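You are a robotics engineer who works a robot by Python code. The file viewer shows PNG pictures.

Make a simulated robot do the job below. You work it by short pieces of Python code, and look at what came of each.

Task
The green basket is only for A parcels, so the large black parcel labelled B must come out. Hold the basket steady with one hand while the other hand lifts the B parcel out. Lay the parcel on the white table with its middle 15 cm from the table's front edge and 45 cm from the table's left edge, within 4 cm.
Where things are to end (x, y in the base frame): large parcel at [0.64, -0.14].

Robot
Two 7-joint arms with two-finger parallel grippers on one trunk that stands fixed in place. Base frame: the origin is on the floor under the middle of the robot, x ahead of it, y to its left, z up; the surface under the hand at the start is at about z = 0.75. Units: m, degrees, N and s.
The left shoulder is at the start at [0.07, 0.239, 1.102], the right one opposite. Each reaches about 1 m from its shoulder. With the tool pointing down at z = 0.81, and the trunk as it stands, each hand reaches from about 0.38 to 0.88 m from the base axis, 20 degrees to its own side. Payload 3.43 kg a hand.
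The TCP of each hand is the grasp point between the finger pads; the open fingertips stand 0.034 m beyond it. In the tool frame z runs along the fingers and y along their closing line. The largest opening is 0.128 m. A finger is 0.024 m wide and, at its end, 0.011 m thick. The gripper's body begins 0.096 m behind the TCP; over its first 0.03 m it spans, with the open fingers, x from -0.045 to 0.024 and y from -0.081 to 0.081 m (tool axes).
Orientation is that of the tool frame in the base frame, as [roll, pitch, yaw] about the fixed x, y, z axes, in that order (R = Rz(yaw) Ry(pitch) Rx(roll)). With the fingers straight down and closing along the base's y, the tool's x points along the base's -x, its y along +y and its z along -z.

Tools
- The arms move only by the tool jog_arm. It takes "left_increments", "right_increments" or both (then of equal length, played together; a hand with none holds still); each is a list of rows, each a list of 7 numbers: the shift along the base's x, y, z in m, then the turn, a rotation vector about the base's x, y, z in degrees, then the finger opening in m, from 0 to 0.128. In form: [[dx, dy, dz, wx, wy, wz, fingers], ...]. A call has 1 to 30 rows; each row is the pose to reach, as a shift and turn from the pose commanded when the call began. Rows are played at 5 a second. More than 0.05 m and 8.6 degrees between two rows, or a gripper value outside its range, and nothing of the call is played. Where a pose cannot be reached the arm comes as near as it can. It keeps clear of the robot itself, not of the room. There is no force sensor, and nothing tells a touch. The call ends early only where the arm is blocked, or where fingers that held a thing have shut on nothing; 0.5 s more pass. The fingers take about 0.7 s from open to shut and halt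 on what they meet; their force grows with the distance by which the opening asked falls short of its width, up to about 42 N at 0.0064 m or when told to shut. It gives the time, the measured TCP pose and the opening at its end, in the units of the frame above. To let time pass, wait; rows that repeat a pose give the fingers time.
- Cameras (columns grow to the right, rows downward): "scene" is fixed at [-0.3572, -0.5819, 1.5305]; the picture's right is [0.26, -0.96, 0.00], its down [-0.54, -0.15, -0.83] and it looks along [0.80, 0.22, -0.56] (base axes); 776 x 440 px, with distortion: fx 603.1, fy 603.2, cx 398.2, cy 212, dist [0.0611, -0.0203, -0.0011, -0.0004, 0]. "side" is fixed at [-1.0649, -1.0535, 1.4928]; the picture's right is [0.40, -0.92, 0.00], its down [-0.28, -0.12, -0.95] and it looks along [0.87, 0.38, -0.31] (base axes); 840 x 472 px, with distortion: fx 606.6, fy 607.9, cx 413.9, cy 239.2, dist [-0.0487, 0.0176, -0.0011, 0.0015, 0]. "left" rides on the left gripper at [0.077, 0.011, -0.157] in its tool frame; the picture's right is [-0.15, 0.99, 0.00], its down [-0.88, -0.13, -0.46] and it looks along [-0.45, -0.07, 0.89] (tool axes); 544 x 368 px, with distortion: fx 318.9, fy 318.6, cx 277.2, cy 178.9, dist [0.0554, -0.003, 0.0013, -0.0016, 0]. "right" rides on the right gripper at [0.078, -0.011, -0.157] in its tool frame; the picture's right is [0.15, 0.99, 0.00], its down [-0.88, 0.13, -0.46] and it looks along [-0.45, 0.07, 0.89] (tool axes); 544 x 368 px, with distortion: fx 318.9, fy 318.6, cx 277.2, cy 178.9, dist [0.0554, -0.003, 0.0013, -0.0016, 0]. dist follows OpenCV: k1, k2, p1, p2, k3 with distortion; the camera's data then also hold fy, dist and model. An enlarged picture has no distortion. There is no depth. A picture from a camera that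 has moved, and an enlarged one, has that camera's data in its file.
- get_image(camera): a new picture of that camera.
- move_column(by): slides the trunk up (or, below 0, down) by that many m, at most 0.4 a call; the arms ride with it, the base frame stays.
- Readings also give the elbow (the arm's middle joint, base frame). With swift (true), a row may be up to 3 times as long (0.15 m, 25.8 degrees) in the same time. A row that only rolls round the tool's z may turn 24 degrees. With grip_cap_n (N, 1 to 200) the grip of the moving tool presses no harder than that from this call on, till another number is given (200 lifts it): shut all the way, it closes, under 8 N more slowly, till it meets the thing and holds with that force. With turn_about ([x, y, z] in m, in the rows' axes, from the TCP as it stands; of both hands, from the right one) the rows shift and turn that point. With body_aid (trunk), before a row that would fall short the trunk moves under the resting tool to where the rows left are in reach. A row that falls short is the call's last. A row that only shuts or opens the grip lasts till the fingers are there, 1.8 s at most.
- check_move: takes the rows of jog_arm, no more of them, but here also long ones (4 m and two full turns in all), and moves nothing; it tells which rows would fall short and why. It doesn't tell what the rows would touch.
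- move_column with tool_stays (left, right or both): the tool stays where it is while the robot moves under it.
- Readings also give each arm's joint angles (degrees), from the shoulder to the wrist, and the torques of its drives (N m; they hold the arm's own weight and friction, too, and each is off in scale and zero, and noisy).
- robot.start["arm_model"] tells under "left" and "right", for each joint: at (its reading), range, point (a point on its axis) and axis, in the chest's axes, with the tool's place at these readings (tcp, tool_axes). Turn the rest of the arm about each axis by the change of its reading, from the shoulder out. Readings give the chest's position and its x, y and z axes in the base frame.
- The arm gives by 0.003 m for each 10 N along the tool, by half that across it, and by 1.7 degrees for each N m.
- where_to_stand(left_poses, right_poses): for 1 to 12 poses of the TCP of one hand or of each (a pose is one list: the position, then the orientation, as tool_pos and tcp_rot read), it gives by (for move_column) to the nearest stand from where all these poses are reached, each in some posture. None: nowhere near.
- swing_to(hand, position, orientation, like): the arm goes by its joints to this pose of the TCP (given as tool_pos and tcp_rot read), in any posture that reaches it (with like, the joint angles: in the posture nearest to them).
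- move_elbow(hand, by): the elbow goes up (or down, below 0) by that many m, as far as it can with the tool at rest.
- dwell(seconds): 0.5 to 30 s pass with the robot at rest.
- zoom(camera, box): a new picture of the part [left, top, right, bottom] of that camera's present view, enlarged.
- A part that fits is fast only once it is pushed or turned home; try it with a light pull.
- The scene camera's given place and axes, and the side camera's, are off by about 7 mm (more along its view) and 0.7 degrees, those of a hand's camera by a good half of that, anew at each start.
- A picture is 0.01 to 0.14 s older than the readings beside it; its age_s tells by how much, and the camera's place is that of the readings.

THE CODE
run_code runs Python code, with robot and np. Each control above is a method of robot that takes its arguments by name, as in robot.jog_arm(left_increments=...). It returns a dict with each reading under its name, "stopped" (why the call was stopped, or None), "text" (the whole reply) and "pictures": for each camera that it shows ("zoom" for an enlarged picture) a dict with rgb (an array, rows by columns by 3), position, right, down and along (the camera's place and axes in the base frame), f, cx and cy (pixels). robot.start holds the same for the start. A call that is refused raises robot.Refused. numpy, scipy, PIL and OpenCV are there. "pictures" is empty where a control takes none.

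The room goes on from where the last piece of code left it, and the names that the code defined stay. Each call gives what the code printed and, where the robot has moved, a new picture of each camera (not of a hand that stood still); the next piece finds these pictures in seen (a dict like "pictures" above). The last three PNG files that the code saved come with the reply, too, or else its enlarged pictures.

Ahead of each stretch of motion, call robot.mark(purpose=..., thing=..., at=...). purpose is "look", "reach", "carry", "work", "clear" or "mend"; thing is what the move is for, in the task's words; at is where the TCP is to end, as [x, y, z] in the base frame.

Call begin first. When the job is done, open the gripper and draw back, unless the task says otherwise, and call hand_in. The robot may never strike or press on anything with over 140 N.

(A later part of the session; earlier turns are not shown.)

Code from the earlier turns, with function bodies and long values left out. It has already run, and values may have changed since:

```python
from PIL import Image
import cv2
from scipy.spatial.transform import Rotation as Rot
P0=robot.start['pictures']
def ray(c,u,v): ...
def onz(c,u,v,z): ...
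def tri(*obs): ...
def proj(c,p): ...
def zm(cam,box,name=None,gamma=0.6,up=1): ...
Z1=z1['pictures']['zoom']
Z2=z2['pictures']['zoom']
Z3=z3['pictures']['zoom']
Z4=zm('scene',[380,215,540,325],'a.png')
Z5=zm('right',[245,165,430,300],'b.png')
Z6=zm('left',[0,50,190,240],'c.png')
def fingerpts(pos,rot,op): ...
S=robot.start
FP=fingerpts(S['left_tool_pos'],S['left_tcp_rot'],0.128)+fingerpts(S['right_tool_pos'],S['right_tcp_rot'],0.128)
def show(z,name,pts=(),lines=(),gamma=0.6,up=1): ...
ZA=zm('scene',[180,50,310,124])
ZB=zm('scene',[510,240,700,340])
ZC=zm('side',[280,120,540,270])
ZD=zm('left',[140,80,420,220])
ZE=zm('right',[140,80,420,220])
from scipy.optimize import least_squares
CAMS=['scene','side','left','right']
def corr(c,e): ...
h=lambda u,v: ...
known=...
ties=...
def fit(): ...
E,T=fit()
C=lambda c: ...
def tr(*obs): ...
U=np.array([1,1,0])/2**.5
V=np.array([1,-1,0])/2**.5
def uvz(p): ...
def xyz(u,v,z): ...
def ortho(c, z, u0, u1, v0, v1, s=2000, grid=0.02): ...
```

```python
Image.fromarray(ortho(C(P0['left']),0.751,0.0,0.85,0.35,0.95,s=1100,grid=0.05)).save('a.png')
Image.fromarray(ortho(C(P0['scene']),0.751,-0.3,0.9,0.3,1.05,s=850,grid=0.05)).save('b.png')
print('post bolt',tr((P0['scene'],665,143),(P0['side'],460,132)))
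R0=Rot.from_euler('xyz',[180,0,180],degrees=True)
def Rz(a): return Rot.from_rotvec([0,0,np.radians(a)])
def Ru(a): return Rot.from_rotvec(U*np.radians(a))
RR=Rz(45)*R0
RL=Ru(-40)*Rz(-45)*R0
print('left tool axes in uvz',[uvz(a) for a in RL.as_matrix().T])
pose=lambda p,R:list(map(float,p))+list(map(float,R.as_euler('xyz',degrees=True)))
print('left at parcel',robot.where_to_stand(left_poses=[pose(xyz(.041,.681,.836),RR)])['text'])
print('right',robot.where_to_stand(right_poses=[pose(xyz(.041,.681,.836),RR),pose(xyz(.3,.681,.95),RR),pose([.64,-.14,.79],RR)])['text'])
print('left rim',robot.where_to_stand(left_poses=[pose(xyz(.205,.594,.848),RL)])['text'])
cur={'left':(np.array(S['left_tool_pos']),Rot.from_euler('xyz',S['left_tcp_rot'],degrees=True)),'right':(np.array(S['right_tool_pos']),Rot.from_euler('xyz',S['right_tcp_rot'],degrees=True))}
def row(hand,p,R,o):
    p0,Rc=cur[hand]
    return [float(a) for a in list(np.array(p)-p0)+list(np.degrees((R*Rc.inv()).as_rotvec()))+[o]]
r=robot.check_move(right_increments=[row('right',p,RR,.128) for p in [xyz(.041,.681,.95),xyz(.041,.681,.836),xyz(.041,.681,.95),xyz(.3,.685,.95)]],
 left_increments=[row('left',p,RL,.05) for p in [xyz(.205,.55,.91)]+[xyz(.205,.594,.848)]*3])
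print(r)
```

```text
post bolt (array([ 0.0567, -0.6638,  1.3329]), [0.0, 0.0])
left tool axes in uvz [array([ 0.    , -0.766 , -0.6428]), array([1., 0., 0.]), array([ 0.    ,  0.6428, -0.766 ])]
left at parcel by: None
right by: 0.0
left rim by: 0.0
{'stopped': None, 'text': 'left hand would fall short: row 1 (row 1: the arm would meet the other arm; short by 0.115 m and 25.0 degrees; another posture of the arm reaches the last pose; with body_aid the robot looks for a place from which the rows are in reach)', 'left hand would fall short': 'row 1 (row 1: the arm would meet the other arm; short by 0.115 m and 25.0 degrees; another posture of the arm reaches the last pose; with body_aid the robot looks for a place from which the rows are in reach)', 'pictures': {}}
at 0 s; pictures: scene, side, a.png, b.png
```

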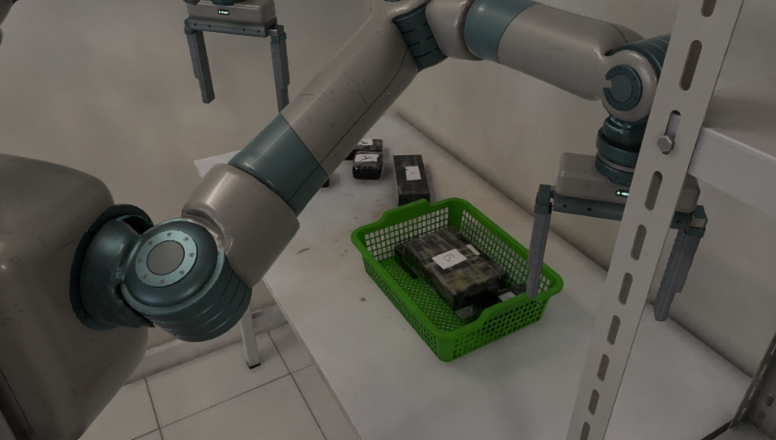

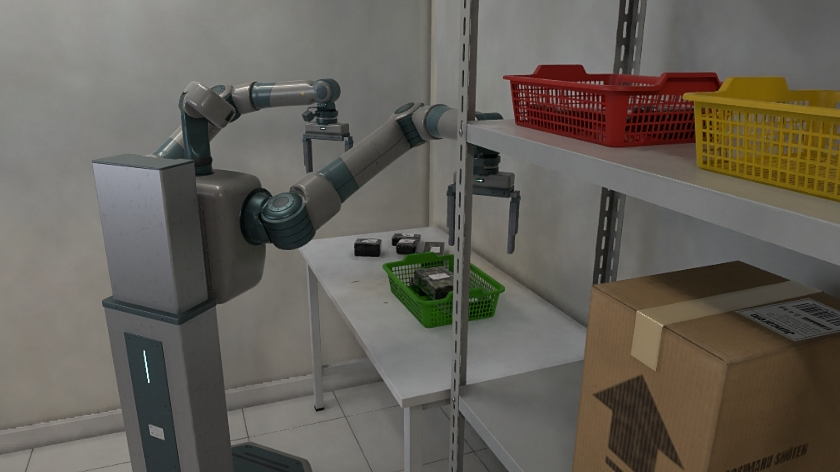

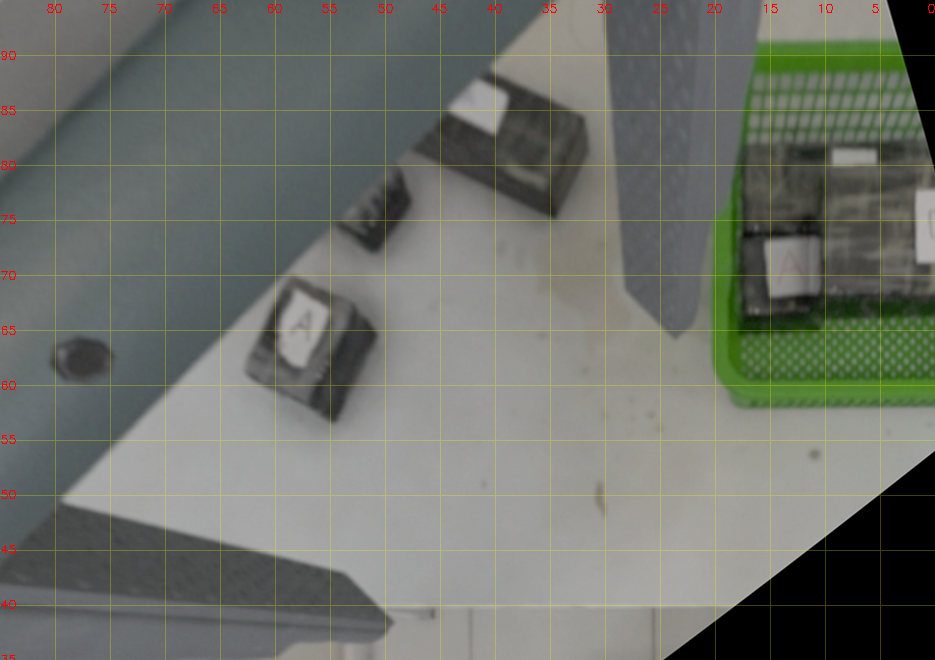

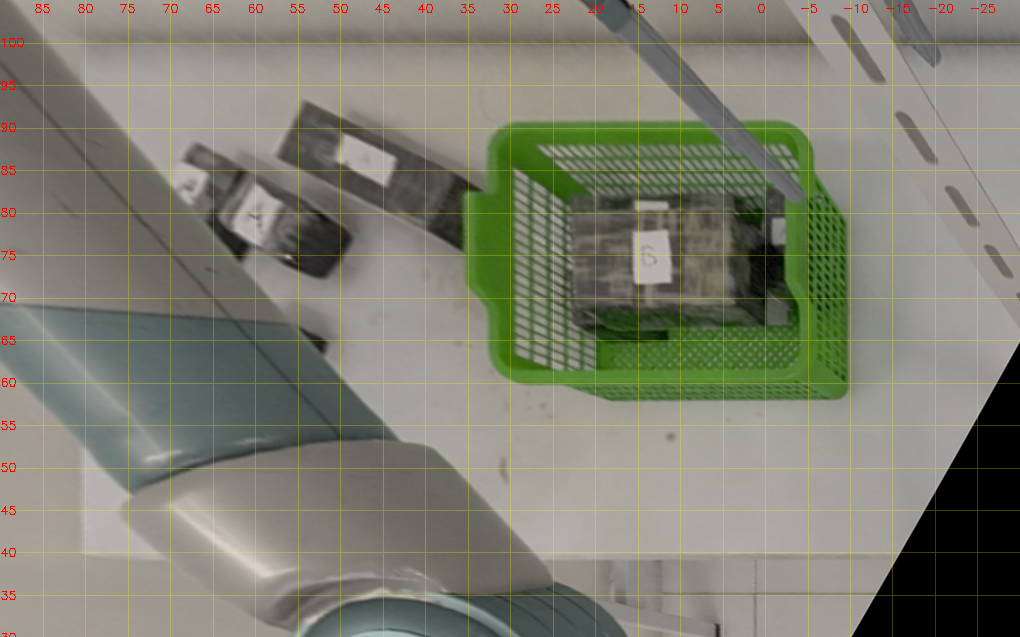

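```python
AM=S['arm_model'];CH=np.array(S['chest position']);CA=np.array(S['chest axes']).T
def fk(hand,q,dz=0):
    m=AM[hand];Rm=np.eye(3);t=np.zeros(3);pts=[]
    for i in range(7):
        p=np.array(m['point'][i]);a=np.array(m['axis'][i]);a=a/np.linalg.norm(a)
        pts.append(Rm@p+t)
        Ri=cv2.Rodrigues(a*np.radians(q[i]-m['at'][i]))[0]
        t=t+Rm@(p-Ri@p);Rm=Rm@Ri
    pts.append(Rm@np.array(m['tcp'])+t)
    return np.array([CA@p+CH+[0,0,dz] for p in pts]),CA@Rm@np.array(m['tool_axes']).T
for hd in ('left','right'):
    p,Rm=fk(hd,S[hd+'_joint angles']);print(p[3],p[-1],Rot.from_matrix(Rm).as_euler('xyz',degrees=True))
def ik(hand,p,R,q0,dz=0,w=1e-5):
    lo,hi=np.array(AM[hand]['range']).T
    q0=np.clip(q0,lo+.01,hi-.01);Rt=R.as_matrix()
    def res(q):
        P,Rm=fk(hand,q,dz)
        return np.r_[P[-1]-p,0.3*cv2.Rodrigues(Rm@Rt.T)[0].ravel(),w*(q-q0)]
    s=least_squares(res,q0,bounds=(lo,hi),x_scale=30,max_nfev=40)
    return s.x,np.linalg.norm(s.fun[:6])
rng=np.random.default_rng(0)
def allik(hand,p,R,n=60,dz=0):
    lo,hi=np.array(AM[hand]['range']).T;out=[]
    for i in range(n):
        q,e=ik(hand,p,R,rng.uniform(lo,hi),dz)
        if e<1e-3: out.append(q)
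    out.sort(key=lambda q:q[2]);last=None
    for q in out:
        if last is None or np.abs(q-last).max()>6:
            print(np.round(q),'elbow uvz',uvz(fk(hand,q,dz)[0][3]));last=q
    return out
print('right pregrasp');o=allik('right',xyz(.041,.681,.95),RR,100)
print('right grasp');o=allik('right',xyz(.041,.681,.836),RR,100)
print('right place');o=allik('right',xyz(.354,.55,.79),RR,100)
```

```text
[0.4404 0.2468 1.3204] [ 0.5124 -0.0809  1.128 ] [-179.977     0.1057 -179.8947]
[ 0.4189 -0.4018  1.294 ] [ 0.2101 -0.6662  1.0854] [-179.9012    0.197   179.9792]
right pregrasp
[ 143.   63. -147.  110.  -72.   76.  169.] elbow uvz [-0.2765  0.5882  1.2557]
[ 137.   66. -137.  110.  105.  -82.   -9.] elbow uvz [-0.2837  0.5957  1.2271]
[ 128.   69. -125.  110.  -78.   87.  172.] elbow uvz [-0.2877  0.6027  1.1972]
[  95.   72.  -83.  110.   96. -101.   -6.] elbow uvz [-0.2843  0.6154  1.1208]
[  84.   71.  -69.  110.   94. -105.   -5.] elbow uvz [-0.2786  0.6181  1.0951]
[  73.   69.  -55.  110.   91. -110.   -5.] elbow uvz [-0.27    0.6201  1.068 ]
[  67.   67.  -46.  110.   89. -114.   -5.] elbow uvz [-0.2621  0.6209  1.0485]
[-26. 147.  -5. 110. -40.  44. 145.] elbow uvz [-0.154   0.5177  1.4088]
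[-26. 139.   2. 110. -51.  51. 154.] elbow uvz [-0.1961  0.5376  1.3798]
[-26. 135.   6. 110. 125. -55. -22.] elbow uvz [-0.2139  0.5467  1.3631]
[-28. 129.  13. 110. -61.  62. 162.] elbow uvz [-0.239   0.5611  1.3327]
[-28. 128.  15. 110. 117. -63. -17.] elbow uvz [-0.2446  0.5644  1.3247]
[-30. 125.  19. 110. -65.  67. 165.] elbow uvz [-0.2552  0.5715  1.3066]
[-35. 119.  30. 110. 109. -75. -12.] elbow uvz [-0.2737  0.5855  1.2647]
[-36. 118.  32. 110. -71.  76. 169.] elbow uvz [-0.2752  0.5869  1.2599]
[-46. 113.  47. 110. -76.  84. 171.] elbow uvz [-0.2856  0.5987  1.2152]
[-51. 111.  54. 110. 103. -86.  -8.] elbow uvz [-0.2876  0.6021  1.1997]
[ 80. -16.  64. 110.  91. 115.  43.] elbow uvz [0.2404 0.4474 1.0444]
[  80.  -16.   64.  110.  -89. -115. -137.] elbow uvz [0.2405 0.4473 1.0444]
[ 82. -17.  66. 110.  90. 113.  43.] elbow uvz [0.2436 0.4446 1.054 ]
[  82.  -17.   66.  110.  -90. -113. -137.] elbow uvz [0.2443 0.4439 1.056 ]
[ 85. -18.  70. 110.  88. 109.  43.] elbow uvz [0.2494 0.4386 1.0756]
[ 91. -20.  78. 110.  85. 102.  44.] elbow uvz [0.2555 0.4293 1.1149]
[ 97. -21.  85. 110.  81.  94.  45.] elbow uvz [0.256  0.4217 1.1555]
[104. -21.  94. 110.  77.  86.  46.] elbow uvz [0.2503 0.4156 1.1997]
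[111. -20. 102. 110.  73.  79.  48.] elbow uvz [0.2389 0.4122 1.2403]
[ 119.  -17.  113.  110. -113.  -69. -128.] elbow uvz [0.2139 0.411  1.2939]
[125. -14. 121. 110.  61.  62.  56.] elbow uvz [0.1873 0.4133 1.332 ]
[ 137.   -5.  138.  110. -137.  -46. -110.] elbow uvz [0.1073 0.4284 1.401 ]
[140.  -2. 141. 110.  38.  44.  75.] elbow uvz [0.0859 0.4338 1.4124]
[ 140.   -1.  142.  110. -144.  -43. -103.] elbow uvz [0.0797 0.4354 1.4153]
[143.   3. 147. 110.  27.  40.  84.] elbow uvz [0.0489 0.444  1.4271]
right grasp
[ 129.   64. -147.  112.   98.  -65.   -7.] elbow uvz [-0.2596  0.6105  1.2101]
[ 116.   69. -128.  112.   94.  -74.   -6.] elbow uvz [-0.2783  0.6139  1.1611]
[ 110.   71. -120.  112.   92.  -77.   -6.] elbow uvz [-0.2827  0.6143  1.1438]
[ 100.   72. -108.  112.   90.  -82.   -6.] elbow uvz [-0.2869  0.6143  1.121 ]
[  94.   73. -100.  112.   89.  -84.   -6.] elbow uvz [-0.2886  0.614   1.1074]
[  55.   69.  -50.  112.   81. -100.   -7.] elbow uvz [-0.2841  0.6065  1.0158]
[  49.   67.  -42.  112. -101.  104.  172.] elbow uvz [-0.2793  0.6037  0.9962]
[  47.   66.  -38.  112.   78. -106.   -8.] elbow uvz [-0.2765  0.602   0.9864]
[  42.   63.  -31.  112.   76. -110.   -9.] elbow uvz [-0.2679  0.5975  0.9624]
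[  38.   59.  -24.  112. -107.  115.  169.] elbow uvz [-0.2568  0.5922  0.9389]
[  38.   59.  -24.  112.   73. -115.  -11.] elbow uvz [-0.2567  0.5921  0.9384]
[-40. 147.  -6. 112. -45.  29. 149.] elbow uvz [-0.1057  0.5665  1.3543]
[-40. 143.  -3. 112. -52.  33. 155.] elbow uvz [-0.1272  0.5734  1.3449]
[-40. 135.   5. 112. -64.  41. 164.] elbow uvz [-0.1744  0.5879  1.3154]
[-41. 129.  12. 112. -71.  48. 168.] elbow uvz [-0.2057  0.5969  1.2874]
[-42. 127.  14. 112. 107. -51. -11.] elbow uvz [-0.2154  0.5995  1.277 ]
[-48. 119.  28. 112. 100. -62.  -8.] elbow uvz [-0.2515  0.6087  1.2256]
[ 65. -16.  64. 112. 107. 115.  49.] elbow uvz [0.2198 0.4269 0.9385]
[  66.  -17.   65.  112.  -74. -114. -131.] elbow uvz [0.2226 0.4262 0.9434]
[ 71. -19.  71. 112. 103. 108.  47.] elbow uvz [0.2366 0.4233 0.9735]
[  75.  -20.   76.  112.  -79. -104. -134.] elbow uvz [0.2457 0.4217 0.9991]
[ 77. -20.  78. 112.  99. 101.  46.] elbow uvz [0.2495 0.4214 1.013 ]
[ 86. -21.  90. 112.  94.  90.  44.] elbow uvz [0.2586 0.4221 1.0738]
[ 96. -20. 102. 112.  88.  79.  44.] elbow uvz [0.255  0.4275 1.138 ]
[ 102.  -19.  109.  112.  -95.  -72. -135.] elbow uvz [0.2462 0.4329 1.1758]
[104. -18. 113. 112.  83.  68.  45.] elbow uvz [0.2405 0.4361 1.1928]
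[112. -14. 122. 112.  78.  58.  47.] elbow uvz [0.2164 0.4476 1.2426]
[ 119.   -9.  132.  112. -109.  -48. -130.] elbow uvz [0.1821 0.4624 1.2882]
[126.  -0. 143. 112.  57.  36.  60.] elbow uvz [0.1237 0.4857 1.3354]
[129.   3. 147. 112.  49.  31.  66.] elbow uvz [0.0978 0.4956 1.349 ]
right place
[ 113.   15. -142.   92.  -61.   47. -170.] elbow uvz [0.0944 0.5646 1.2421]
[ 109.   20. -133.   92.  110.  -55.   14.] elbow uvz [0.0737 0.5871 1.2116]
[ 107.   21. -130.   92.  -73.   57. -165.] elbow uvz [0.0675 0.5935 1.2001]
[ 101.   25. -120.   92.  -80.   65. -163.] elbow uvz [0.0512 0.6086 1.1645]
[ 101.   25. -120.   92.  100.  -65.   17.] elbow uvz [0.0505 0.6092 1.1629]
[ 101.   25. -119.   92.  -80.   65. -163.] elbow uvz [0.0498 0.6098 1.1609]
[  96.   27. -111.   92.  -85.   71. -162.] elbow uvz [0.0397 0.6174 1.1309]
[  91.   29. -104.   92.   91.  -77.   18.] elbow uvz [0.0322 0.6214 1.1016]
[  86.   29.  -95.   92.  -94.   83. -162.] elbow uvz [0.0266 0.6221 1.0695]
[ 84.  30. -93.  92.  85. -85.  18.] elbow uvz [0.0254 0.6218 1.061 ]
[  82.   30.  -90.   92.  -97.   87. -162.] elbow uvz [0.0243 0.6208 1.0491]
[ 79.  29. -85.  92.  80. -90.  17.] elbow uvz [0.0228 0.6184 1.03  ]
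[  77.   29.  -81.   92. -101.   93. -163.] elbow uvz [0.0226 0.616  1.0175]
[ 71.  28. -72.  92.  73. -99.  15.] elbow uvz [0.0234 0.6069 0.9833]
[  66.   26.  -64.   92.   68. -105.   13.] elbow uvz [0.0269 0.5948 0.9527]
[  60.   23.  -54.   92.   61. -111.   10.] elbow uvz [0.0348 0.5755 0.9173]
at 0 s; pictures: none, as the robot has not moved
```

```python
def Rv(a): return Rot.from_rotvec(V*np.radians(a))
def leftR(al,be,ga=0):
    # al: wrist toward +u ; be: wrist toward -v ; ga: yaw
    return Rz(ga)*Ru(-be)*Rv(-al)*RR
print([uvz(a) for a in leftR(25,10).as_matrix().T])
sh=fk('left',S['left_joint angles'])[0][1];print(uvz(sh))
for al,be,ga in [(20,8,0),(20,10,0),(20,12,0),(20,14,0),(20,17,0),(28,10,0),(28,12,0),(28,14,0),(30,8,5),(30,10,5),(30,12,5)]:
    R=leftR(al,be,ga);zt=R.as_matrix()[:,2]
    g=xyz(.052,.681,.82)-0.012*zt
    d=np.linalg.norm(g-0.236*zt-sh)
    r=robot.check_move(left_increments=[row('left',p,R,.128) for p in [g-0.1*zt,g]])
    print(al,be,ga,round(d,3),uvz(zt),r['text'])
r=robot.check_move(right_increments=[row('right',p,RR,.128) for p in [xyz(.041,.681,.95),xyz(.041,.681,.836),xyz(.041,.681,.95),xyz(.354,.55,.95),xyz(.354,.55,.79)]]);print(r['text'])
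```

```text
[array([-0.9063, -0.0734,  0.4162]), array([ 0.    , -0.9848, -0.1736]), array([-0.4226,  0.1574, -0.8925])]
[ 0.2194 -0.1195  1.1017]
20 8 0 0.774 [-0.342   0.1308 -0.9305] left hand would fall short: row 1, 2 (row 1: joint 2 at its end (1 is at the shoulder); short by 0.079 m and 10.0 degrees; no clear posture reaches the last pose from here; it does with the tool turned by [-21.0, -19.0, 10.0] degrees about the base axes; with body_aid the robot looks for a place from which the rows are in reach)
20 10 0 0.766 [-0.342   0.1632 -0.9254] left hand would fall short: row 1, 2 (row 1: joint 2 at its end (1 is at the shoulder); short by 0.065 m and 8.0 degrees; no clear posture reaches the last pose from here; it does with the tool turned by [-21.0, -19.0, 10.0] degrees about the base axes; with body_aid the robot looks for a place from which the rows are in reach)
20 12 0 0.758 [-0.342   0.1954 -0.9192] left hand would fall short: row 1, 2 (row 1: joint 2 at its end (1 is at the shoulder); short by 0.049 m and 6.0 degrees; no clear posture reaches the last pose from here; it does with the tool turned by [-21.0, -18.0, 10.0] degrees about the base axes; with body_aid the robot looks for a place from which the rows are in reach)
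20 14 0 0.751 [-0.342   0.2273 -0.9118] left hand would fall short: row 1, 2 (row 1: joint 2 at its end (1 is at the shoulder); short by 0.033 m and 4.0 degrees; no clear posture reaches the last pose from here; it does with the tool turned by [-22.0, -18.0, 10.0] degrees about the base axes; with body_aid the robot looks for a place from which the rows are in reach)
20 17 0 0.739 [-0.342   0.2747 -0.8986] left hand would fall short: row 1, 2 (row 1: joint 2 at its end (1 is at the shoulder); short by 0.006 m and 1.0 degrees; no clear posture reaches the last pose from here; it does with the tool turned by [-15.0, 1.0, 0.0] degrees about the base axes; with body_aid the robot looks for a place from which the rows are in reach)
28 10 0 0.767 [-0.4695  0.1533 -0.8695] left hand would fall short: row 1, 2 (row 1: joint 2 at its end (1 is at the shoulder); short by 0.043 m and 6.0 degrees; no clear posture reaches the last pose from here; it does with the tool turned by [-20.0, -17.0, 14.0] degrees about the base axes; with body_aid the robot looks for a place from which the rows are in reach)
28 12 0 0.76 [-0.4695  0.1836 -0.8637] left hand would fall short: row 1, 2 (row 1: joint 2 at its end (1 is at the shoulder); short by 0.024 m and 3.0 degrees; no clear posture reaches the last pose from here; it does with the tool turned by [-21.0, -17.0, 14.0] degrees about the base axes; with body_aid the robot looks for a place from which the rows are in reach)
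28 14 0 0.752 [-0.4695  0.2136 -0.8567] left hand would fall short: row 1, 2 (row 1: joint 2 at its end (1 is at the shoulder); short by 0.005 m and 1.0 degrees; no clear posture reaches the last pose from here; it does with the tool turned by [-11.0, -8.0, 7.0] degrees about the base axes; with body_aid the robot looks for a place from which the rows are in reach)
30 8 5 0.764 [-0.4876  0.1636 -0.8576] left hand would fall short: row 1, 2 (row 1: joint 2 at its end (1 is at the shoulder); short by 0.033 m and 5.0 degrees; no clear posture reaches the last pose from here; it does with the tool turned by [-18.0, -19.0, 15.0] degrees about the base axes; with body_aid the robot looks for a place from which the rows are in reach)
30 10 5 0.757 [-0.485   0.1934 -0.8529] left hand would fall short: row 1, 2 (row 1: joint 2 at its end (1 is at the shoulder); short by 0.014 m and 2.0 degrees; no clear posture reaches the last pose from here; it does with the tool turned by [-9.0, -9.0, 7.0] degrees about the base axes; with body_aid the robot looks for a place from which the rows are in reach)
30 12 5 0.75 [-0.4824  0.2229 -0.8471] left hand would fall short: row 2 (row 2: joint 2 at its end (1 is at the shoulder); short by 0.094 m and 0.0 degrees; no clear posture reaches the last pose from here; it does with the tool turned by [-10.0, -9.0, 7.0] degrees about the base axes; with body_aid the robot looks for a place from which the rows are in reach)
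right hand would fall short: row 4, 5 (row 4: the arm would meet the robot's body; short by 0.21 m and 0.0 degrees; another posture of the arm reaches the last pose; with body_aid the robot looks for a place from which the rows are in reach)
at 0 s; pictures: scene, side
```

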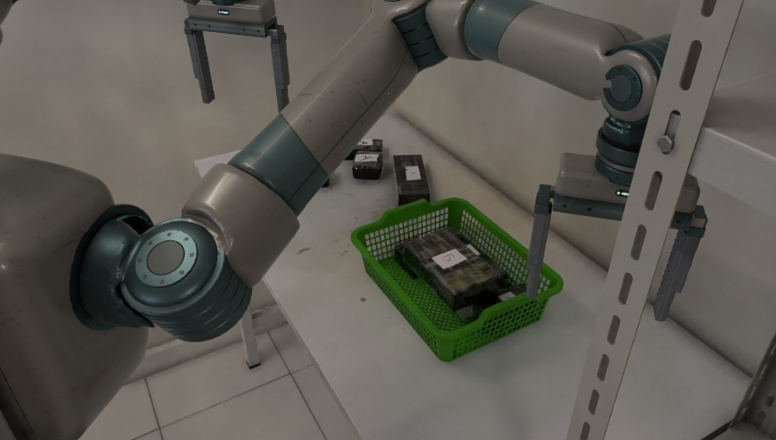

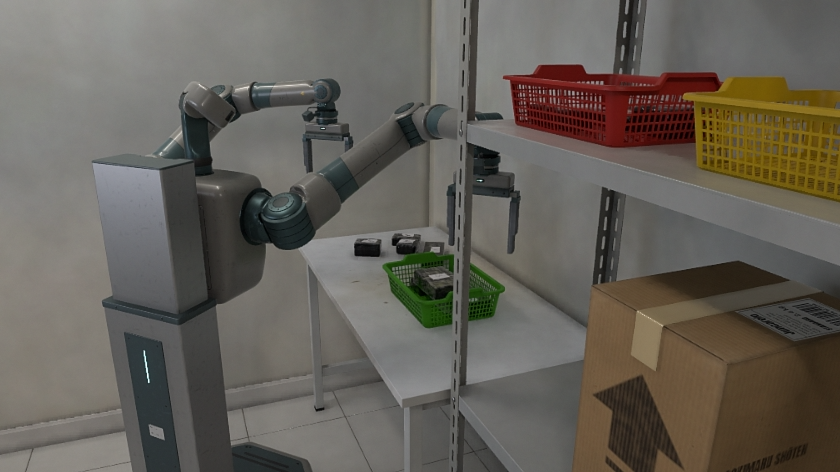

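```python
def test(dz,lean=40,vr=0.603,hold_to=4):
    D=np.array([0,0,-dz]);RL=Ru(-lean)*Rz(-45)*R0;zt=RL.as_matrix()[:,2]
    g=xyz(.205,vr,.837)-0.014*zt
    Rp=[(cur['right'][0],cur['right'][1])]+[(p,RR) for p in [xyz(.041,.681,.92),xyz(.041,.681,.836),xyz(.05,.681,.93),xyz(.3,.685,.94),xyz(.354,.6,.9),xyz(.354,.55,.79)]]
    Lp=[(cur['left'][0],cur['left'][1]),(g-0.09*zt,RL)]+[(g,RL)]*(hold_to-1)
    Lp+=[(xyz(.36,.33,1.0),RL)]*(len(Rp)-len(Lp))
    r=robot.check_move(right_increments=[row('right',p+D,R,.128) for p,R in Rp],left_increments=[row('left',p+D,R,.04) for p,R in Lp])
    print(dz,lean,hold_to,'both:',r['text'])
    r=robot.check_move(right_increments=[row('right',p+D,R,.128) for p,R in Rp])
    print('   right alone:',r['text'])
for dz in (0.2,0.27,0.34):
    test(dz)
```

```text
0.2 40 4 both: right hand would fall short: row 6, 7 (row 6: the arm would meet the robot's body; short by 0.05 m and 0.0 degrees; another posture of the arm reaches the last pose; with body_aid the robot looks for a place from which the rows are in reach)
   right alone: right hand would fall short: row 5, 6, 7 (row 5: the arm would meet the other arm; short by 0.197 m and 0.0 degrees; another posture of the arm reaches the last pose; with body_aid the robot looks for a place from which the rows are in reach)
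0.27 40 4 both: right hand would fall short: row 6, 7 (row 6: joint 2, 3 at its end (1 is at the shoulder); short by 0.024 m and 0.0 degrees; another posture of the arm reaches the last pose; with body_aid the robot looks for a place from which the rows are in reach)
   right alone: right hand would fall short: row 5, 6, 7 (row 5: the arm would meet the other arm; short by 0.141 m and 0.0 degrees; another posture of the arm reaches the last pose; with body_aid the robot looks for a place from which the rows are in reach)
0.34 40 4 both: every row is in reach
   right alone: every row is in reach
at 0 s; pictures: scene, side
```

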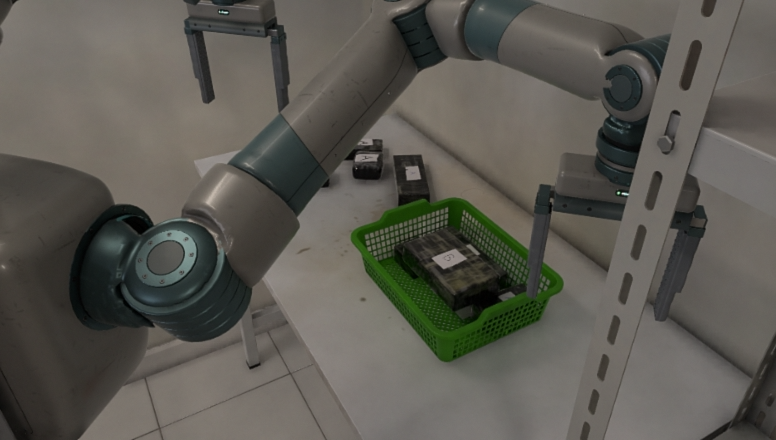

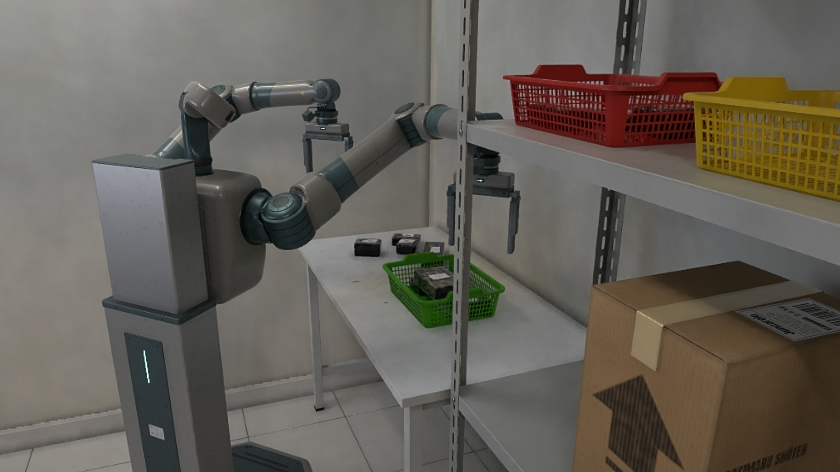

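```python
for dz,lean in ((0.34,40),(0.34,50),(0.34,60),(0.31,45),(0.355,45)):
    test(dz,lean,hold_to=5)
```

```text
0.34 40 5 both: every row is in reach
   right alone: every row is in reach
0.34 50 5 both: left hand would fall short: row 2, 3, 4, 5, 6, 7 (row 2: joint 5 at its end (1 is at the shoulder); short by 0.042 m and 10.0 degrees; another posture of the arm reaches the last pose; with body_aid the robot looks for a place from which the rows are in reach)
   right alone: every row is in reach
0.34 60 5 both: left hand would fall short: row 2, 3, 4, 5, 6, 7 (row 2: joint 5 at its end (1 is at the shoulder); short by 0.08 m and 21.0 degrees; another posture of the arm reaches the last pose; with body_aid the robot looks for a place from which the rows are in reach)
right hand would fall short: row 7 (row 7: the arm would meet the other arm; short by 0.03 m and 0.0 degrees; another posture of the arm reaches the last pose; with body_aid the robot looks for a place from which the rows are in reach)
   right alone: every row is in reach
0.31 45 5 both: left hand would fall short: row 2, 3, 4, 5, 6, 7 (row 2: joint 5 at its end (1 is at the shoulder); short by 0.008 m and 2.0 degrees; another posture of the arm reaches the last pose; with body_aid the robot looks for a place from which the rows are in reach)
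right hand would fall short: row 6, 7 (row 6: joint 2, 3 at its end (1 is at the shoulder); short by 0.007 m and 0.0 degrees; another posture of the arm reaches the last pose; with body_aid the robot looks for a place from which the rows are in reach)
   right alone: right hand would fall short: row 6, 7 (row 6: joint 2, 3 at its end (1 is at the shoulder); short by 0.007 m and 0.0 degrees; another posture of the arm reaches the last pose; with body_aid the robot looks for a place from which the rows are in reach)
0.355 45 5 both: left hand would fall short: row 2, 3, 4, 5, 6, 7 (row 2: joint 5 at its end (1 is at the shoulder); short by 0.021 m and 5.0 degrees; another posture of the arm reaches the last pose; with body_aid the robot looks for a place from which the rows are in reach)
   right alone: every row is in reach
at 0 s; pictures: scene, side
```

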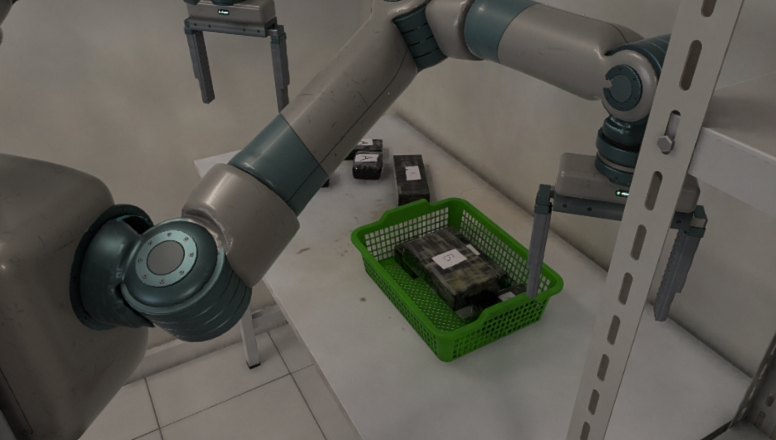

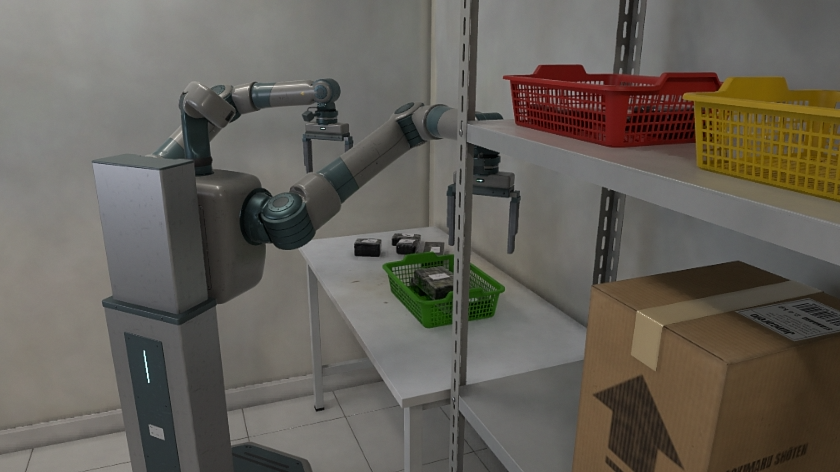

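```python
for lean in (30,35): test(0.34,lean,hold_to=5)
print('shelf corner',[uvz(onz(C(P0['side']),*p,1.352)) for p in [(468,121),(512,120),(470,124),(840,218)]])
print('shelf scene',[uvz(onz(C(P0['scene']),*p,1.352)) for p in [(712,96),(776,78),(703,122),(776,160)]])
print('low shelf',[uvz(onz(C(P0['side']),*p,0.75)) for p in [(462,388),(582,361)]])
```

```text
0.34 30 5 both: every row is in reach
   right alone: every row is in reach
0.34 35 5 both: every row is in reach
   right alone: every row is in reach
shelf corner [array([-0.4201,  0.5307,  1.352 ]), array([-0.4356,  0.6202,  1.352 ]), array([-0.4643,  0.5129,  1.352 ]), array([-1.1662,  0.5203,  1.352 ])]
shelf scene [array([-0.4193,  0.5619,  1.352 ]), array([-0.4213,  0.6308,  1.352 ]), array([-0.4441,  0.5205,  1.352 ]), array([-0.4985,  0.5128,  1.352 ])]
low shelf [array([-0.4089,  0.5402,  0.75  ]), array([-0.4073,  0.8712,  0.75  ])]
at 0 s; pictures: scene, side
```

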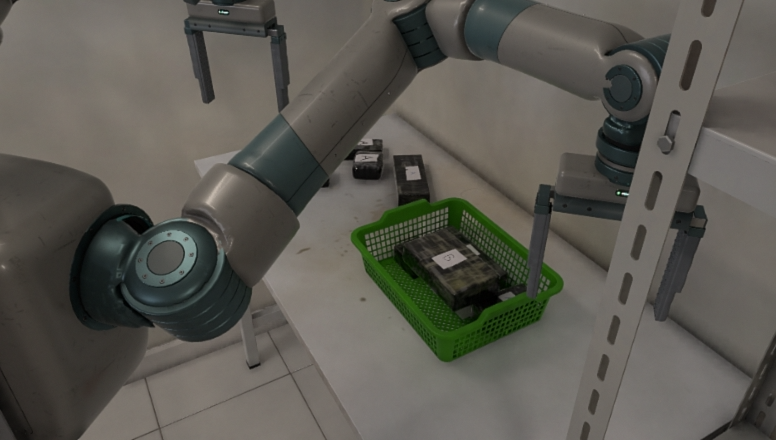

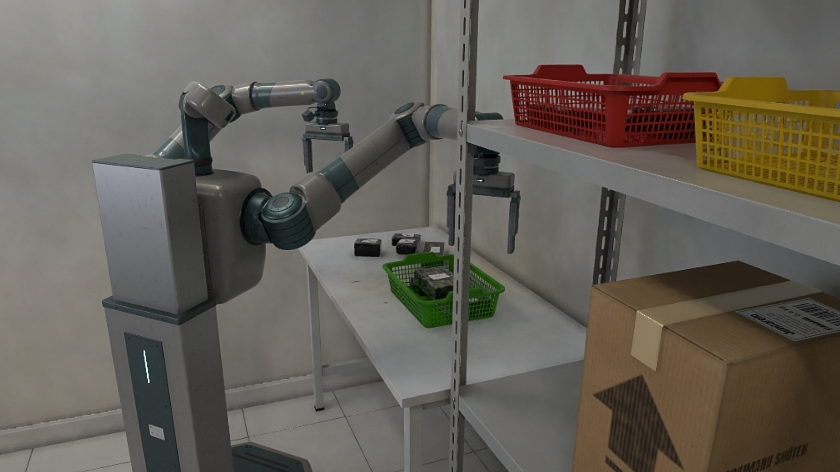

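```python
def upd(r):
    for hd in ('left','right'):
        if hd+'_tool_pos' in r: cur[hd]=(np.array(r[hd+'_tool_pos']),Rot.from_euler('xyz',r[hd+'_tcp_rot'],degrees=True))
    print(r['text'])
    for hd in ('left','right'): print(hd,'uvz',uvz(cur[hd][0]),'elbow',uvz(np.array(r[hd+'_elbow'])) if hd+'_elbow' in r else None)
robot.mark(purpose='reach',thing='green basket and large black parcel labelled B',at=[0.511,-0.452,0.836])
r=robot.move_column(by=0.34,tool_stays='both');upd(r)
```

```text
clock: 5.6
left_tool_pos: [0.5151, -0.0853, 1.1258]
left_tcp_rot: [179.9, -0.2, -179.9]
left_opening: 0.128
left_joint angles: [96.0, 3.9, -109.2, 99.1, -87.0, 70.5, -86.3]
left_joint torques: [27.42, -2.51, 5.47, 1.55, -0.3, 0.14, -0.51]
left_elbow: [0.4951, 0.2358, 1.4734]
right_tool_pos: [0.213, -0.6683, 1.083]
right_tcp_rot: [179.9, -0.1, 179.9]
right_opening: 0.1281
right_joint angles: [92.1, 25.9, 110.9, 116.6, 98.5, 69.8, 36.3]
right_joint torques: [17.62, -0.72, -9.1, 0.33, -0.2, 0.03, 0.12]
right_elbow: [0.4399, -0.4567, 1.442]
trunk travel left (down, up): [-0.922, 0.018]
chest position: [0.0058, -0.0033, 1.4408]
chest axes: [[1.0, 0.0, -0.004], [0.0, 1.0, 0.002], [0.004, -0.002, 1.0]]
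left uvz [0.3039 0.4245 1.1258] elbow [0.5168 0.1834 1.4734]
right uvz [-0.3219  0.6232  1.083 ] elbow [-0.0119  0.634   1.442 ]
at 6 s; pictures: scene, side
```

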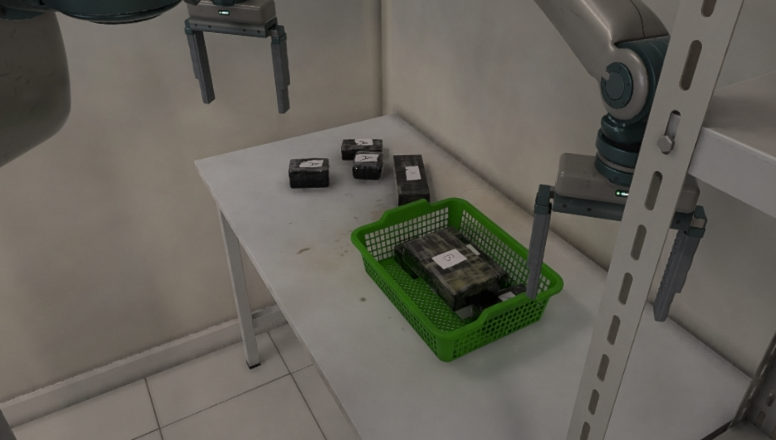

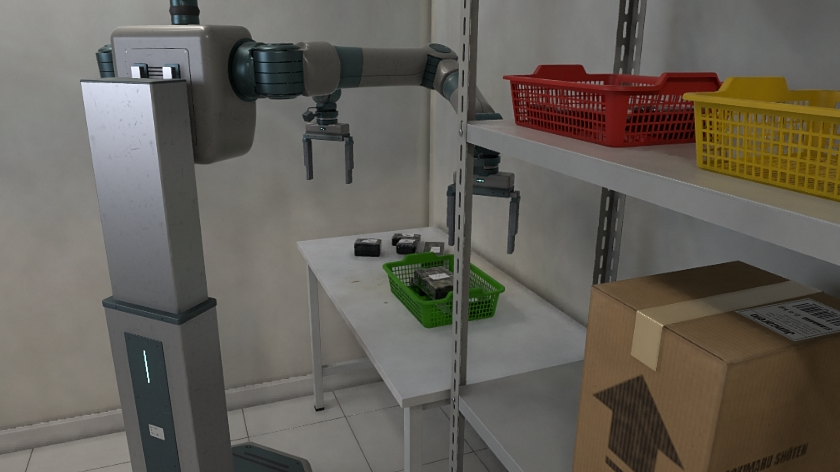

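```python
from scipy.spatial.transform import Slerp
def ease(n,a=0.25):
    t=np.linspace(0,1,2001);v=np.minimum(1,np.minimum(t,1-t)/a);s=np.cumsum(v);s=(s-s[0])/(s[-1]-s[0])
    return np.interp(np.arange(1,n+1)/n,t,s)
def bez(P,s):
    P=np.array(P,float);ts=np.linspace(0,1,300);Q=[]
    for t in ts:
        B=P.copy()
        while len(B)>1: B=B[:-1]*(1-t)+B[1:]*t
        Q.append(B[0])
    Q=np.array(Q);L=np.r_[0,np.cumsum(np.linalg.norm(np.diff(Q,axis=0),axis=1))]
    if L[-1]<1e-9: return np.array([Q[0]]*len(s))
    return np.array([np.interp(np.array(s)*L[-1],L,Q[:,k]) for k in range(3)]).T
def seg(P,Ra,Rb,oa,ob,n,a=0.25):
    s=ease(n,a);Q=bez(P,s);sl=Slerp([0,1],Rot.concatenate([Ra,Rb]))
    return [(q,sl(min(1,t)),float(oa+(ob-oa)*t)) for q,t in zip(Q,s)]
def rows(hand,L): return [row(hand,*x) for x in L]
def steps(rw):
    a=np.array([[0]*7]+rw);return np.linalg.norm(np.diff(a[:,:3],axis=0),axis=1).max(),np.linalg.norm(np.diff(a[:,3:6],axis=0),axis=1).max()
def test2(lean,al,ut,vr=0.603):
    RL=Ru(-lean)*Rz(-45)*R0;zt=RL.as_matrix()[:,2];RG=Rv(al)*RR
    g=xyz(.205,vr,.837)-0.014*zt
    Rp=[xyz(.041,.681,.92),xyz(.041,.681,.836),xyz(.05,.681,.93),xyz(.3,.685,.94),xyz(ut,.57,.88),xyz(ut,.55,.79),xyz(ut,.55,.9)]
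    Lp=[g-0.09*zt]+[g]*3+[xyz(.36,.33,1.0)]*3
    r=robot.check_move(right_increments=[row('right',p,RG,.128) for p in Rp],left_increments=[row('left',p,RL,.04) for p in Lp])
    print(lean,al,ut,uvz(RG.as_matrix()[:,2]),r['text'])
for a in [(38,0,.354),(38,0,.375),(38,10,.354),(38,10,.375),(38,10,.4),(33,0,.354),(42,0,.354)]: test2(*a)
```

```text
38 0 0.354 [-0. -0. -1.] right hand would fall short: row 5, 6, 7 (row 5: joint 2, 3 at its end (1 is at the shoulder); short by 0.027 m and 0.0 degrees; another posture of the arm reaches the last pose; with body_aid the robot looks for a place from which the rows are in reach)
38 0 0.375 [-0. -0. -1.] right hand would fall short: row 5, 6, 7 (row 5: joint 2, 3 at its end (1 is at the shoulder); short by 0.026 m and 0.0 degrees; another posture of the arm reaches the last pose; with body_aid the robot looks for a place from which the rows are in reach)
38 10 0.354 [ 0.1736 -0.     -0.9848] right hand would fall short: row 5, 6, 7 (row 5: joint 2, 3 at its end (1 is at the shoulder); short by 0.022 m and 0.0 degrees; another posture of the arm reaches the last pose; with body_aid the robot looks for a place from which the rows are in reach)
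38 10 0.375 [ 0.1736 -0.     -0.9848] right hand would fall short: row 5, 6, 7 (row 5: joint 2, 3 at its end (1 is at the shoulder); short by 0.026 m and 0.0 degrees; another posture of the arm reaches the last pose; with body_aid the robot looks for a place from which the rows are in reach)
38 10 0.4 [ 0.1736 -0.     -0.9848] right hand would fall short: row 5, 6, 7 (row 5: joint 2, 3 at its end (1 is at the shoulder); short by 0.028 m and 0.0 degrees; another posture of the arm reaches the last pose; with body_aid the robot looks for a place from which the rows are in reach)
33 0 0.354 [-0. -0. -1.] right hand would fall short: row 5, 6, 7 (row 5: joint 2, 3 at its end (1 is at the shoulder); short by 0.027 m and 0.0 degrees; another posture of the arm reaches the last pose; with body_aid the robot looks for a place from which the rows are in reach)
42 0 0.354 [-0. -0. -1.] left hand would fall short: row 5, 6, 7 (row 5: joint 5 at its end (1 is at the shoulder); short by 0.305 m and 0.0 degrees; another posture of the arm reaches the last pose; with body_aid the robot looks for a place from which the rows are in reach)
right hand would fall short: row 5, 6, 7 (row 5: joint 2, 3 at its end (1 is at the shoulder); short by 0.027 m and 0.0 degrees; another posture of the arm reaches the last pose; with body_aid the robot looks for a place from which the rows are in reach)
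at 6 s; pictures: scene, side
```

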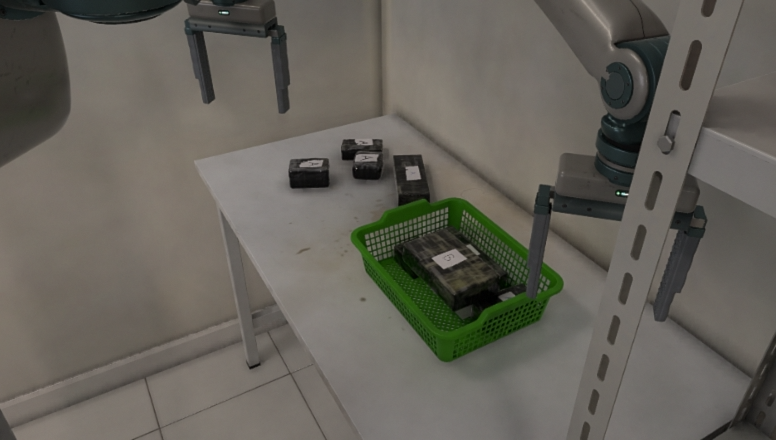

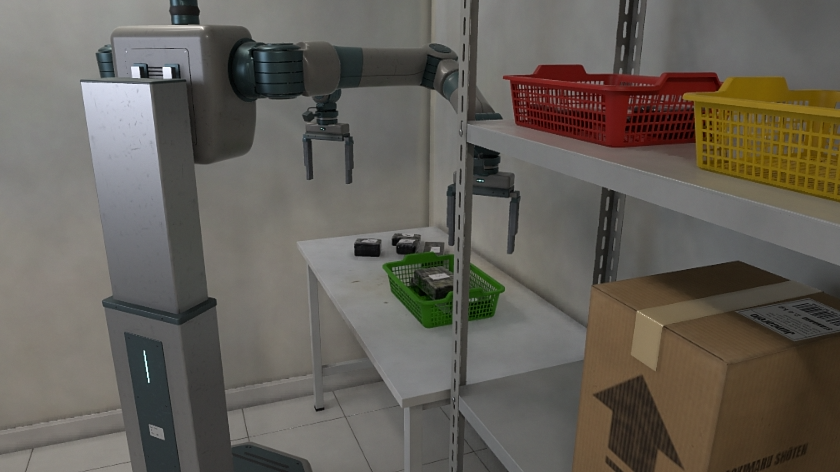

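```python
def up_margin(p,R,j3=145):
    # j2 needed with j3 fixed, elbow-up inward branch
    Rt=R.as_matrix()
    def res(x):
        q=np.r_[x[:2],j3,x[2:]];P,Rm=fk('right',q,0.34)
        return np.r_[P[-1]-p,0.3*cv2.Rodrigues(Rm@Rt.T)[0].ravel()]
    s=least_squares(res,[85,-15,60,120,35,30],x_scale=30)
    return np.round(np.r_[s.x[:2],j3,s.x[2:]],1),round(s.cost,6)
for al,ya in ((0,0),(10,0),(15,0),(15,25),(15,45),(-10,0)):
    R=Rz(ya)*Rv(al)*RR
    print(al,ya)
    for p in [xyz(.3,.685,.94),xyz(.354,.6,.9),xyz(.354,.57,.88),xyz(.354,.55,.85),xyz(.354,.55,.79)]:
        print('  ',uvz(p),*up_margin(p,R))
```

```text
0 0
   [0.3   0.685 0.94 ] [ 90.1 -14.3 145.   65.5  59.3  41.9  97.9] 0.0
   [0.354 0.6   0.9  ] [ 86.4 -23.4 145.   65.7  62.3  38.6 104.5] 0.0
   [0.354 0.57  0.88 ] [ 84.9 -26.1 145.   67.9  65.9  36.2 103.2] 0.0
   [0.354 0.55  0.85 ] [ 81.6 -26.9 145.   66.3  66.6  34.  104.1] 0.0
   [0.354 0.55  0.79 ] [ 73.4 -22.8 145.   54.4  58.7  32.5 112.6] 0.0
10 0
   [0.3   0.685 0.94 ] [ 91.2 -13.4 145.   72.5  80.8  40.8  76.4] 0.0
   [0.354 0.6   0.9  ] [ 87.5 -23.2 145.   73.7  87.6  36.9  79.7] 0.0
   [0.354 0.57  0.88 ] [ 85.8 -26.  145.   75.7  92.8  35.4  76.8] 0.0
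   [0.354 0.55  0.85 ] [ 82.4 -26.9 145.   74.1  95.6  33.3  75.7] 0.0
   [0.354 0.55  0.79 ] [ 74.6 -23.2 145.   63.4  91.   29.7  80.9] 0.0
15 0
   [0.3   0.685 0.94 ] [ 91.3 -12.6 145.   75.3  90.8  42.3  66.4] 0.0
   [0.354 0.6   0.9  ] [ 87.5 -22.8 145.   76.7  99.4  38.6  68.1] 0.0
   [0.354 0.57  0.88 ] [ 85.7 -25.6 145.   78.7 104.9  37.6  64.9] 0.0
   [0.354 0.55  0.85 ] [ 82.3 -26.5 145.   77.1 108.3  35.8  63.2] 0.0
   [0.354 0.55  0.79 ] [ 74.6 -22.9 145.   66.5 105.8  31.7  66.3] 0.0
15 25
   [0.3   0.685 0.94 ] [ 90.1  -9.8 145.   68.8  80.8  48.4  50.8] 0.0
   [0.354 0.6   0.9  ] [ 86.7 -19.8 145.   71.2  89.   44.2  52.2] 0.0
   [0.354 0.57  0.88 ] [ 85.  -22.5 145.   73.6  93.9  42.8  49.2] 0.0
   [0.354 0.55  0.85 ] [ 81.7 -23.4 145.   72.2  96.8  40.9  48.1] 0.0
   [0.354 0.55  0.79 ] [ 73.9 -19.9 145.   61.   93.3  37.4  52.7] 0.0
15 45
   [0.3   0.685 0.94 ] [ 88.7  -8.  145.   62.5  72.1  53.1  39.7] 0.0
   [0.354 0.6   0.9  ] [ 85.6 -17.7 145.   65.5  79.4  48.5  41.4] 0.0
   [0.354 0.57  0.88 ] [ 84.2 -20.5 145.   68.2  83.8  46.5  38.7] 0.0
   [0.354 0.55  0.85 ] [ 81.  -21.4 145.   67.   86.1  44.5  38.1] 0.0
   [0.354 0.55  0.79 ] [ 72.8 -17.7 145.   55.   81.8  41.8  43.8] 0.0
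-10 0
   [0.3   0.685 0.94 ] [ 87.4 -14.2 145.   55.8  40.1  48.9 116.7] 0.0
   [0.354 0.6   0.9  ] [ 83.6 -22.4 145.   54.7  41.   47.  125.2] 0.0
   [0.354 0.57  0.88 ] [ 82.3 -25.1 145.   57.2  42.8  44.2 125.5] 0.0
   [0.354 0.55  0.85 ] [ 79.  -25.6 145.   55.3  42.2  42.5 127.9] 0.0
   [0.354 0.55  0.79 ] [ 69.6 -20.8 145.   40.3  34.2  44.5 136.4] 0.0
at 6 s; pictures: none, as the robot has not moved
```

```python
def test3(lean,al,ya,du=0,dv=0,vr=0.603,pr=False):
    RL=Ru(-lean)*Rz(-45)*R0;zt=RL.as_matrix()[:,2];RG=Rv(al)*RR;RP=Rz(ya)*RG
    g=xyz(.205,vr,.837)-0.014*zt
    f=lambda u,v,z,R:(xyz(u,v,z)-0.016*R.as_matrix()[:,2],R)
    Rp=[f(.03,.681,.91,RG),f(.041,.681,.821,RG),f(.045,.681,.915,RG),f(.305,.69,.925,RG),f(.354+du,.56+dv,.85,RP),f(.354+du,.55+dv,.775,RP),f(.34+du,.556+dv,.85,RP),f(.3,.6,.95,RP)]
    if pr:
        for p,R in Rp: print('  ',uvz(p),*up_margin(p,R))
    RE=Ru(-20)*Rz(-45)*R0
    Lp=[(g-0.09*zt,RL)]+[(g,RL)]*3+[(xyz(.36,.33,1.0),RE)]*4
    r=robot.check_move(right_increments=[row('right',p,R,.128) for p,R in Rp],left_increments=[row('left',p,R,.04) for p,R in Lp])
    print(lean,al,ya,du,dv,r['text'])
test3(37,22,27,pr=True)
test3(37,22,27,0.015,-0.015)
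test3(37,22,27,0.03,-0.03)
test3(37,25,27,0.015,-0.015)
test3(30,22,27)
```

```text
[0.024  0.681  0.9248] [ 90.8  11.2 145.   98.7 109.7  56.7  13.7] 0.0
   [0.035  0.681  0.8358] [ 77.9   8.6 145.   86.3 116.3  57.8  18.7] 0.0
   [0.039  0.681  0.9298] [ 91.6   9.6 145.   98.9 109.8  56.2  15.2] 0.0
   [0.299  0.69   0.9398] [ 90.7 -10.7 145.   77.3 102.   46.4  55. ] 0.0
   [0.3487 0.5627 0.8648] [ 82.6 -20.1 145.   73.8 102.7  48.1  38. ] 0.0
   [0.3487 0.5527 0.7898] [ 73.1 -17.2 145.   61.8 102.1  43.7  41. ] 0.0
   [0.3347 0.5587 0.8648] [ 82.9 -20.3 145.   76.8 104.9  48.9  34.7] 0.0
   [0.2947 0.6027 0.9648] [ 94.7 -17.1 145.   88.1  98.7  54.5  31.1] 0.0
37 22 27 0 0 every row is in reach
37 22 27 0.015 -0.015 every row is in reach
37 22 27 0.03 -0.03 every row is in reach
37 25 27 0.015 -0.015 every row is in reach
30 22 27 0 0 every row is in reach
at 6 s; pictures: scene, side
```

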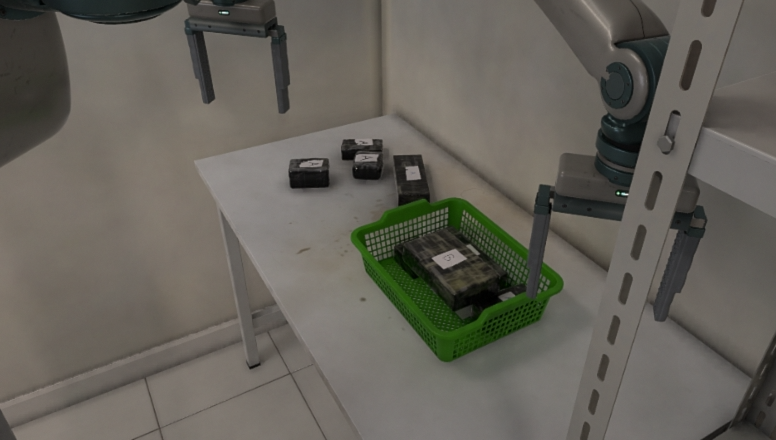

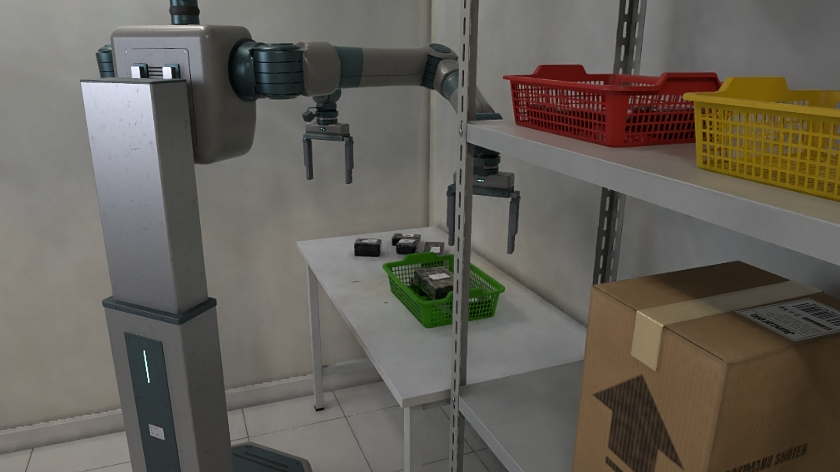

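```python
RL=Ru(-37)*Rz(-45)*R0;zl=RL.as_matrix()[:,2]
RG=Rv(22)*RR;zg=RG.as_matrix()[:,2];RP=Rz(26)*RG
gL=xyz(.205,.603,.837)-0.014*zl
gR=xyz(.041,.681,.821)-0.016*zg
pL=gL-0.065*zl;pR=gR-0.075*zg
n=11
LL=seg([cur['left'][0],pL-0.07*zl,pL],cur['left'][1],RL,.128,.05,n,0.2)
LR=seg([cur['right'][0],pR-0.09*zg,pR],cur['right'][1],RG,.128,.128,n,0.2)
a,b=rows('left',LL),rows('right',LR);print(steps(a),steps(b))
c=robot.check_move(left_increments=a,right_increments=b)['text'];print(c)
if c.startswith('every'):
    robot.mark(purpose='reach',thing='green basket (left hand) and large black parcel labelled B (right hand)',at=[float(x) for x in gL])
    r=robot.jog_arm(left_increments=a,right_increments=b);upd(r)
```

```text
(np.float64(0.03192965152281788), np.float64(6.575278275428803)) (np.float64(0.04384959480677553), np.float64(5.6763185151360815))
every row is in reach
clock: 9.3
left_tool_pos: [0.5389, -0.2448, 0.9027]
left_tcp_rot: [-179.8, 37.3, 135.1]
left_opening: 0.0514
left_joint angles: [69.4, -9.7, -123.8, 79.8, -153.1, 44.8, -95.0]
left_joint torques: [24.5, -7.72, 4.31, 3.83, -0.84, 0.09, -0.47]
left_elbow: [0.4558, 0.1403, 1.2769]
right_tool_pos: [0.4858, -0.478, 0.9097]
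right_tcp_rot: [-180.0, 22.0, -135.0]
right_opening: 0.1281
right_joint angles: [78.3, 1.6, 129.1, 98.3, 120.3, 75.1, 20.2]
right_joint torques: [23.83, 2.3, -7.41, 0.36, -0.06, 0.33, 0.23]
right_elbow: [0.4812, -0.2772, 1.3353]
left joints allow a turn about the tool's z of: [110.0, -310.0]
right joints allow a turn about the tool's z of: [160.0, -150.0]
trunk travel left (down, up): [-0.922, 0.018]
chest position: [0.0068, -0.0032, 1.4412]
chest axes: [[1.0, 0.0, -0.0042], [0.0, 1.0, 0.0016], [0.0042, -0.0016, 1.0]]
left uvz [0.208  0.5542 0.9027] elbow [0.4215 0.2231 1.2769]
right uvz [0.0055 0.6815 0.9097] elbow [0.1442 0.5363 1.3353]
at 9 s; pictures: scene, right, left, side
```

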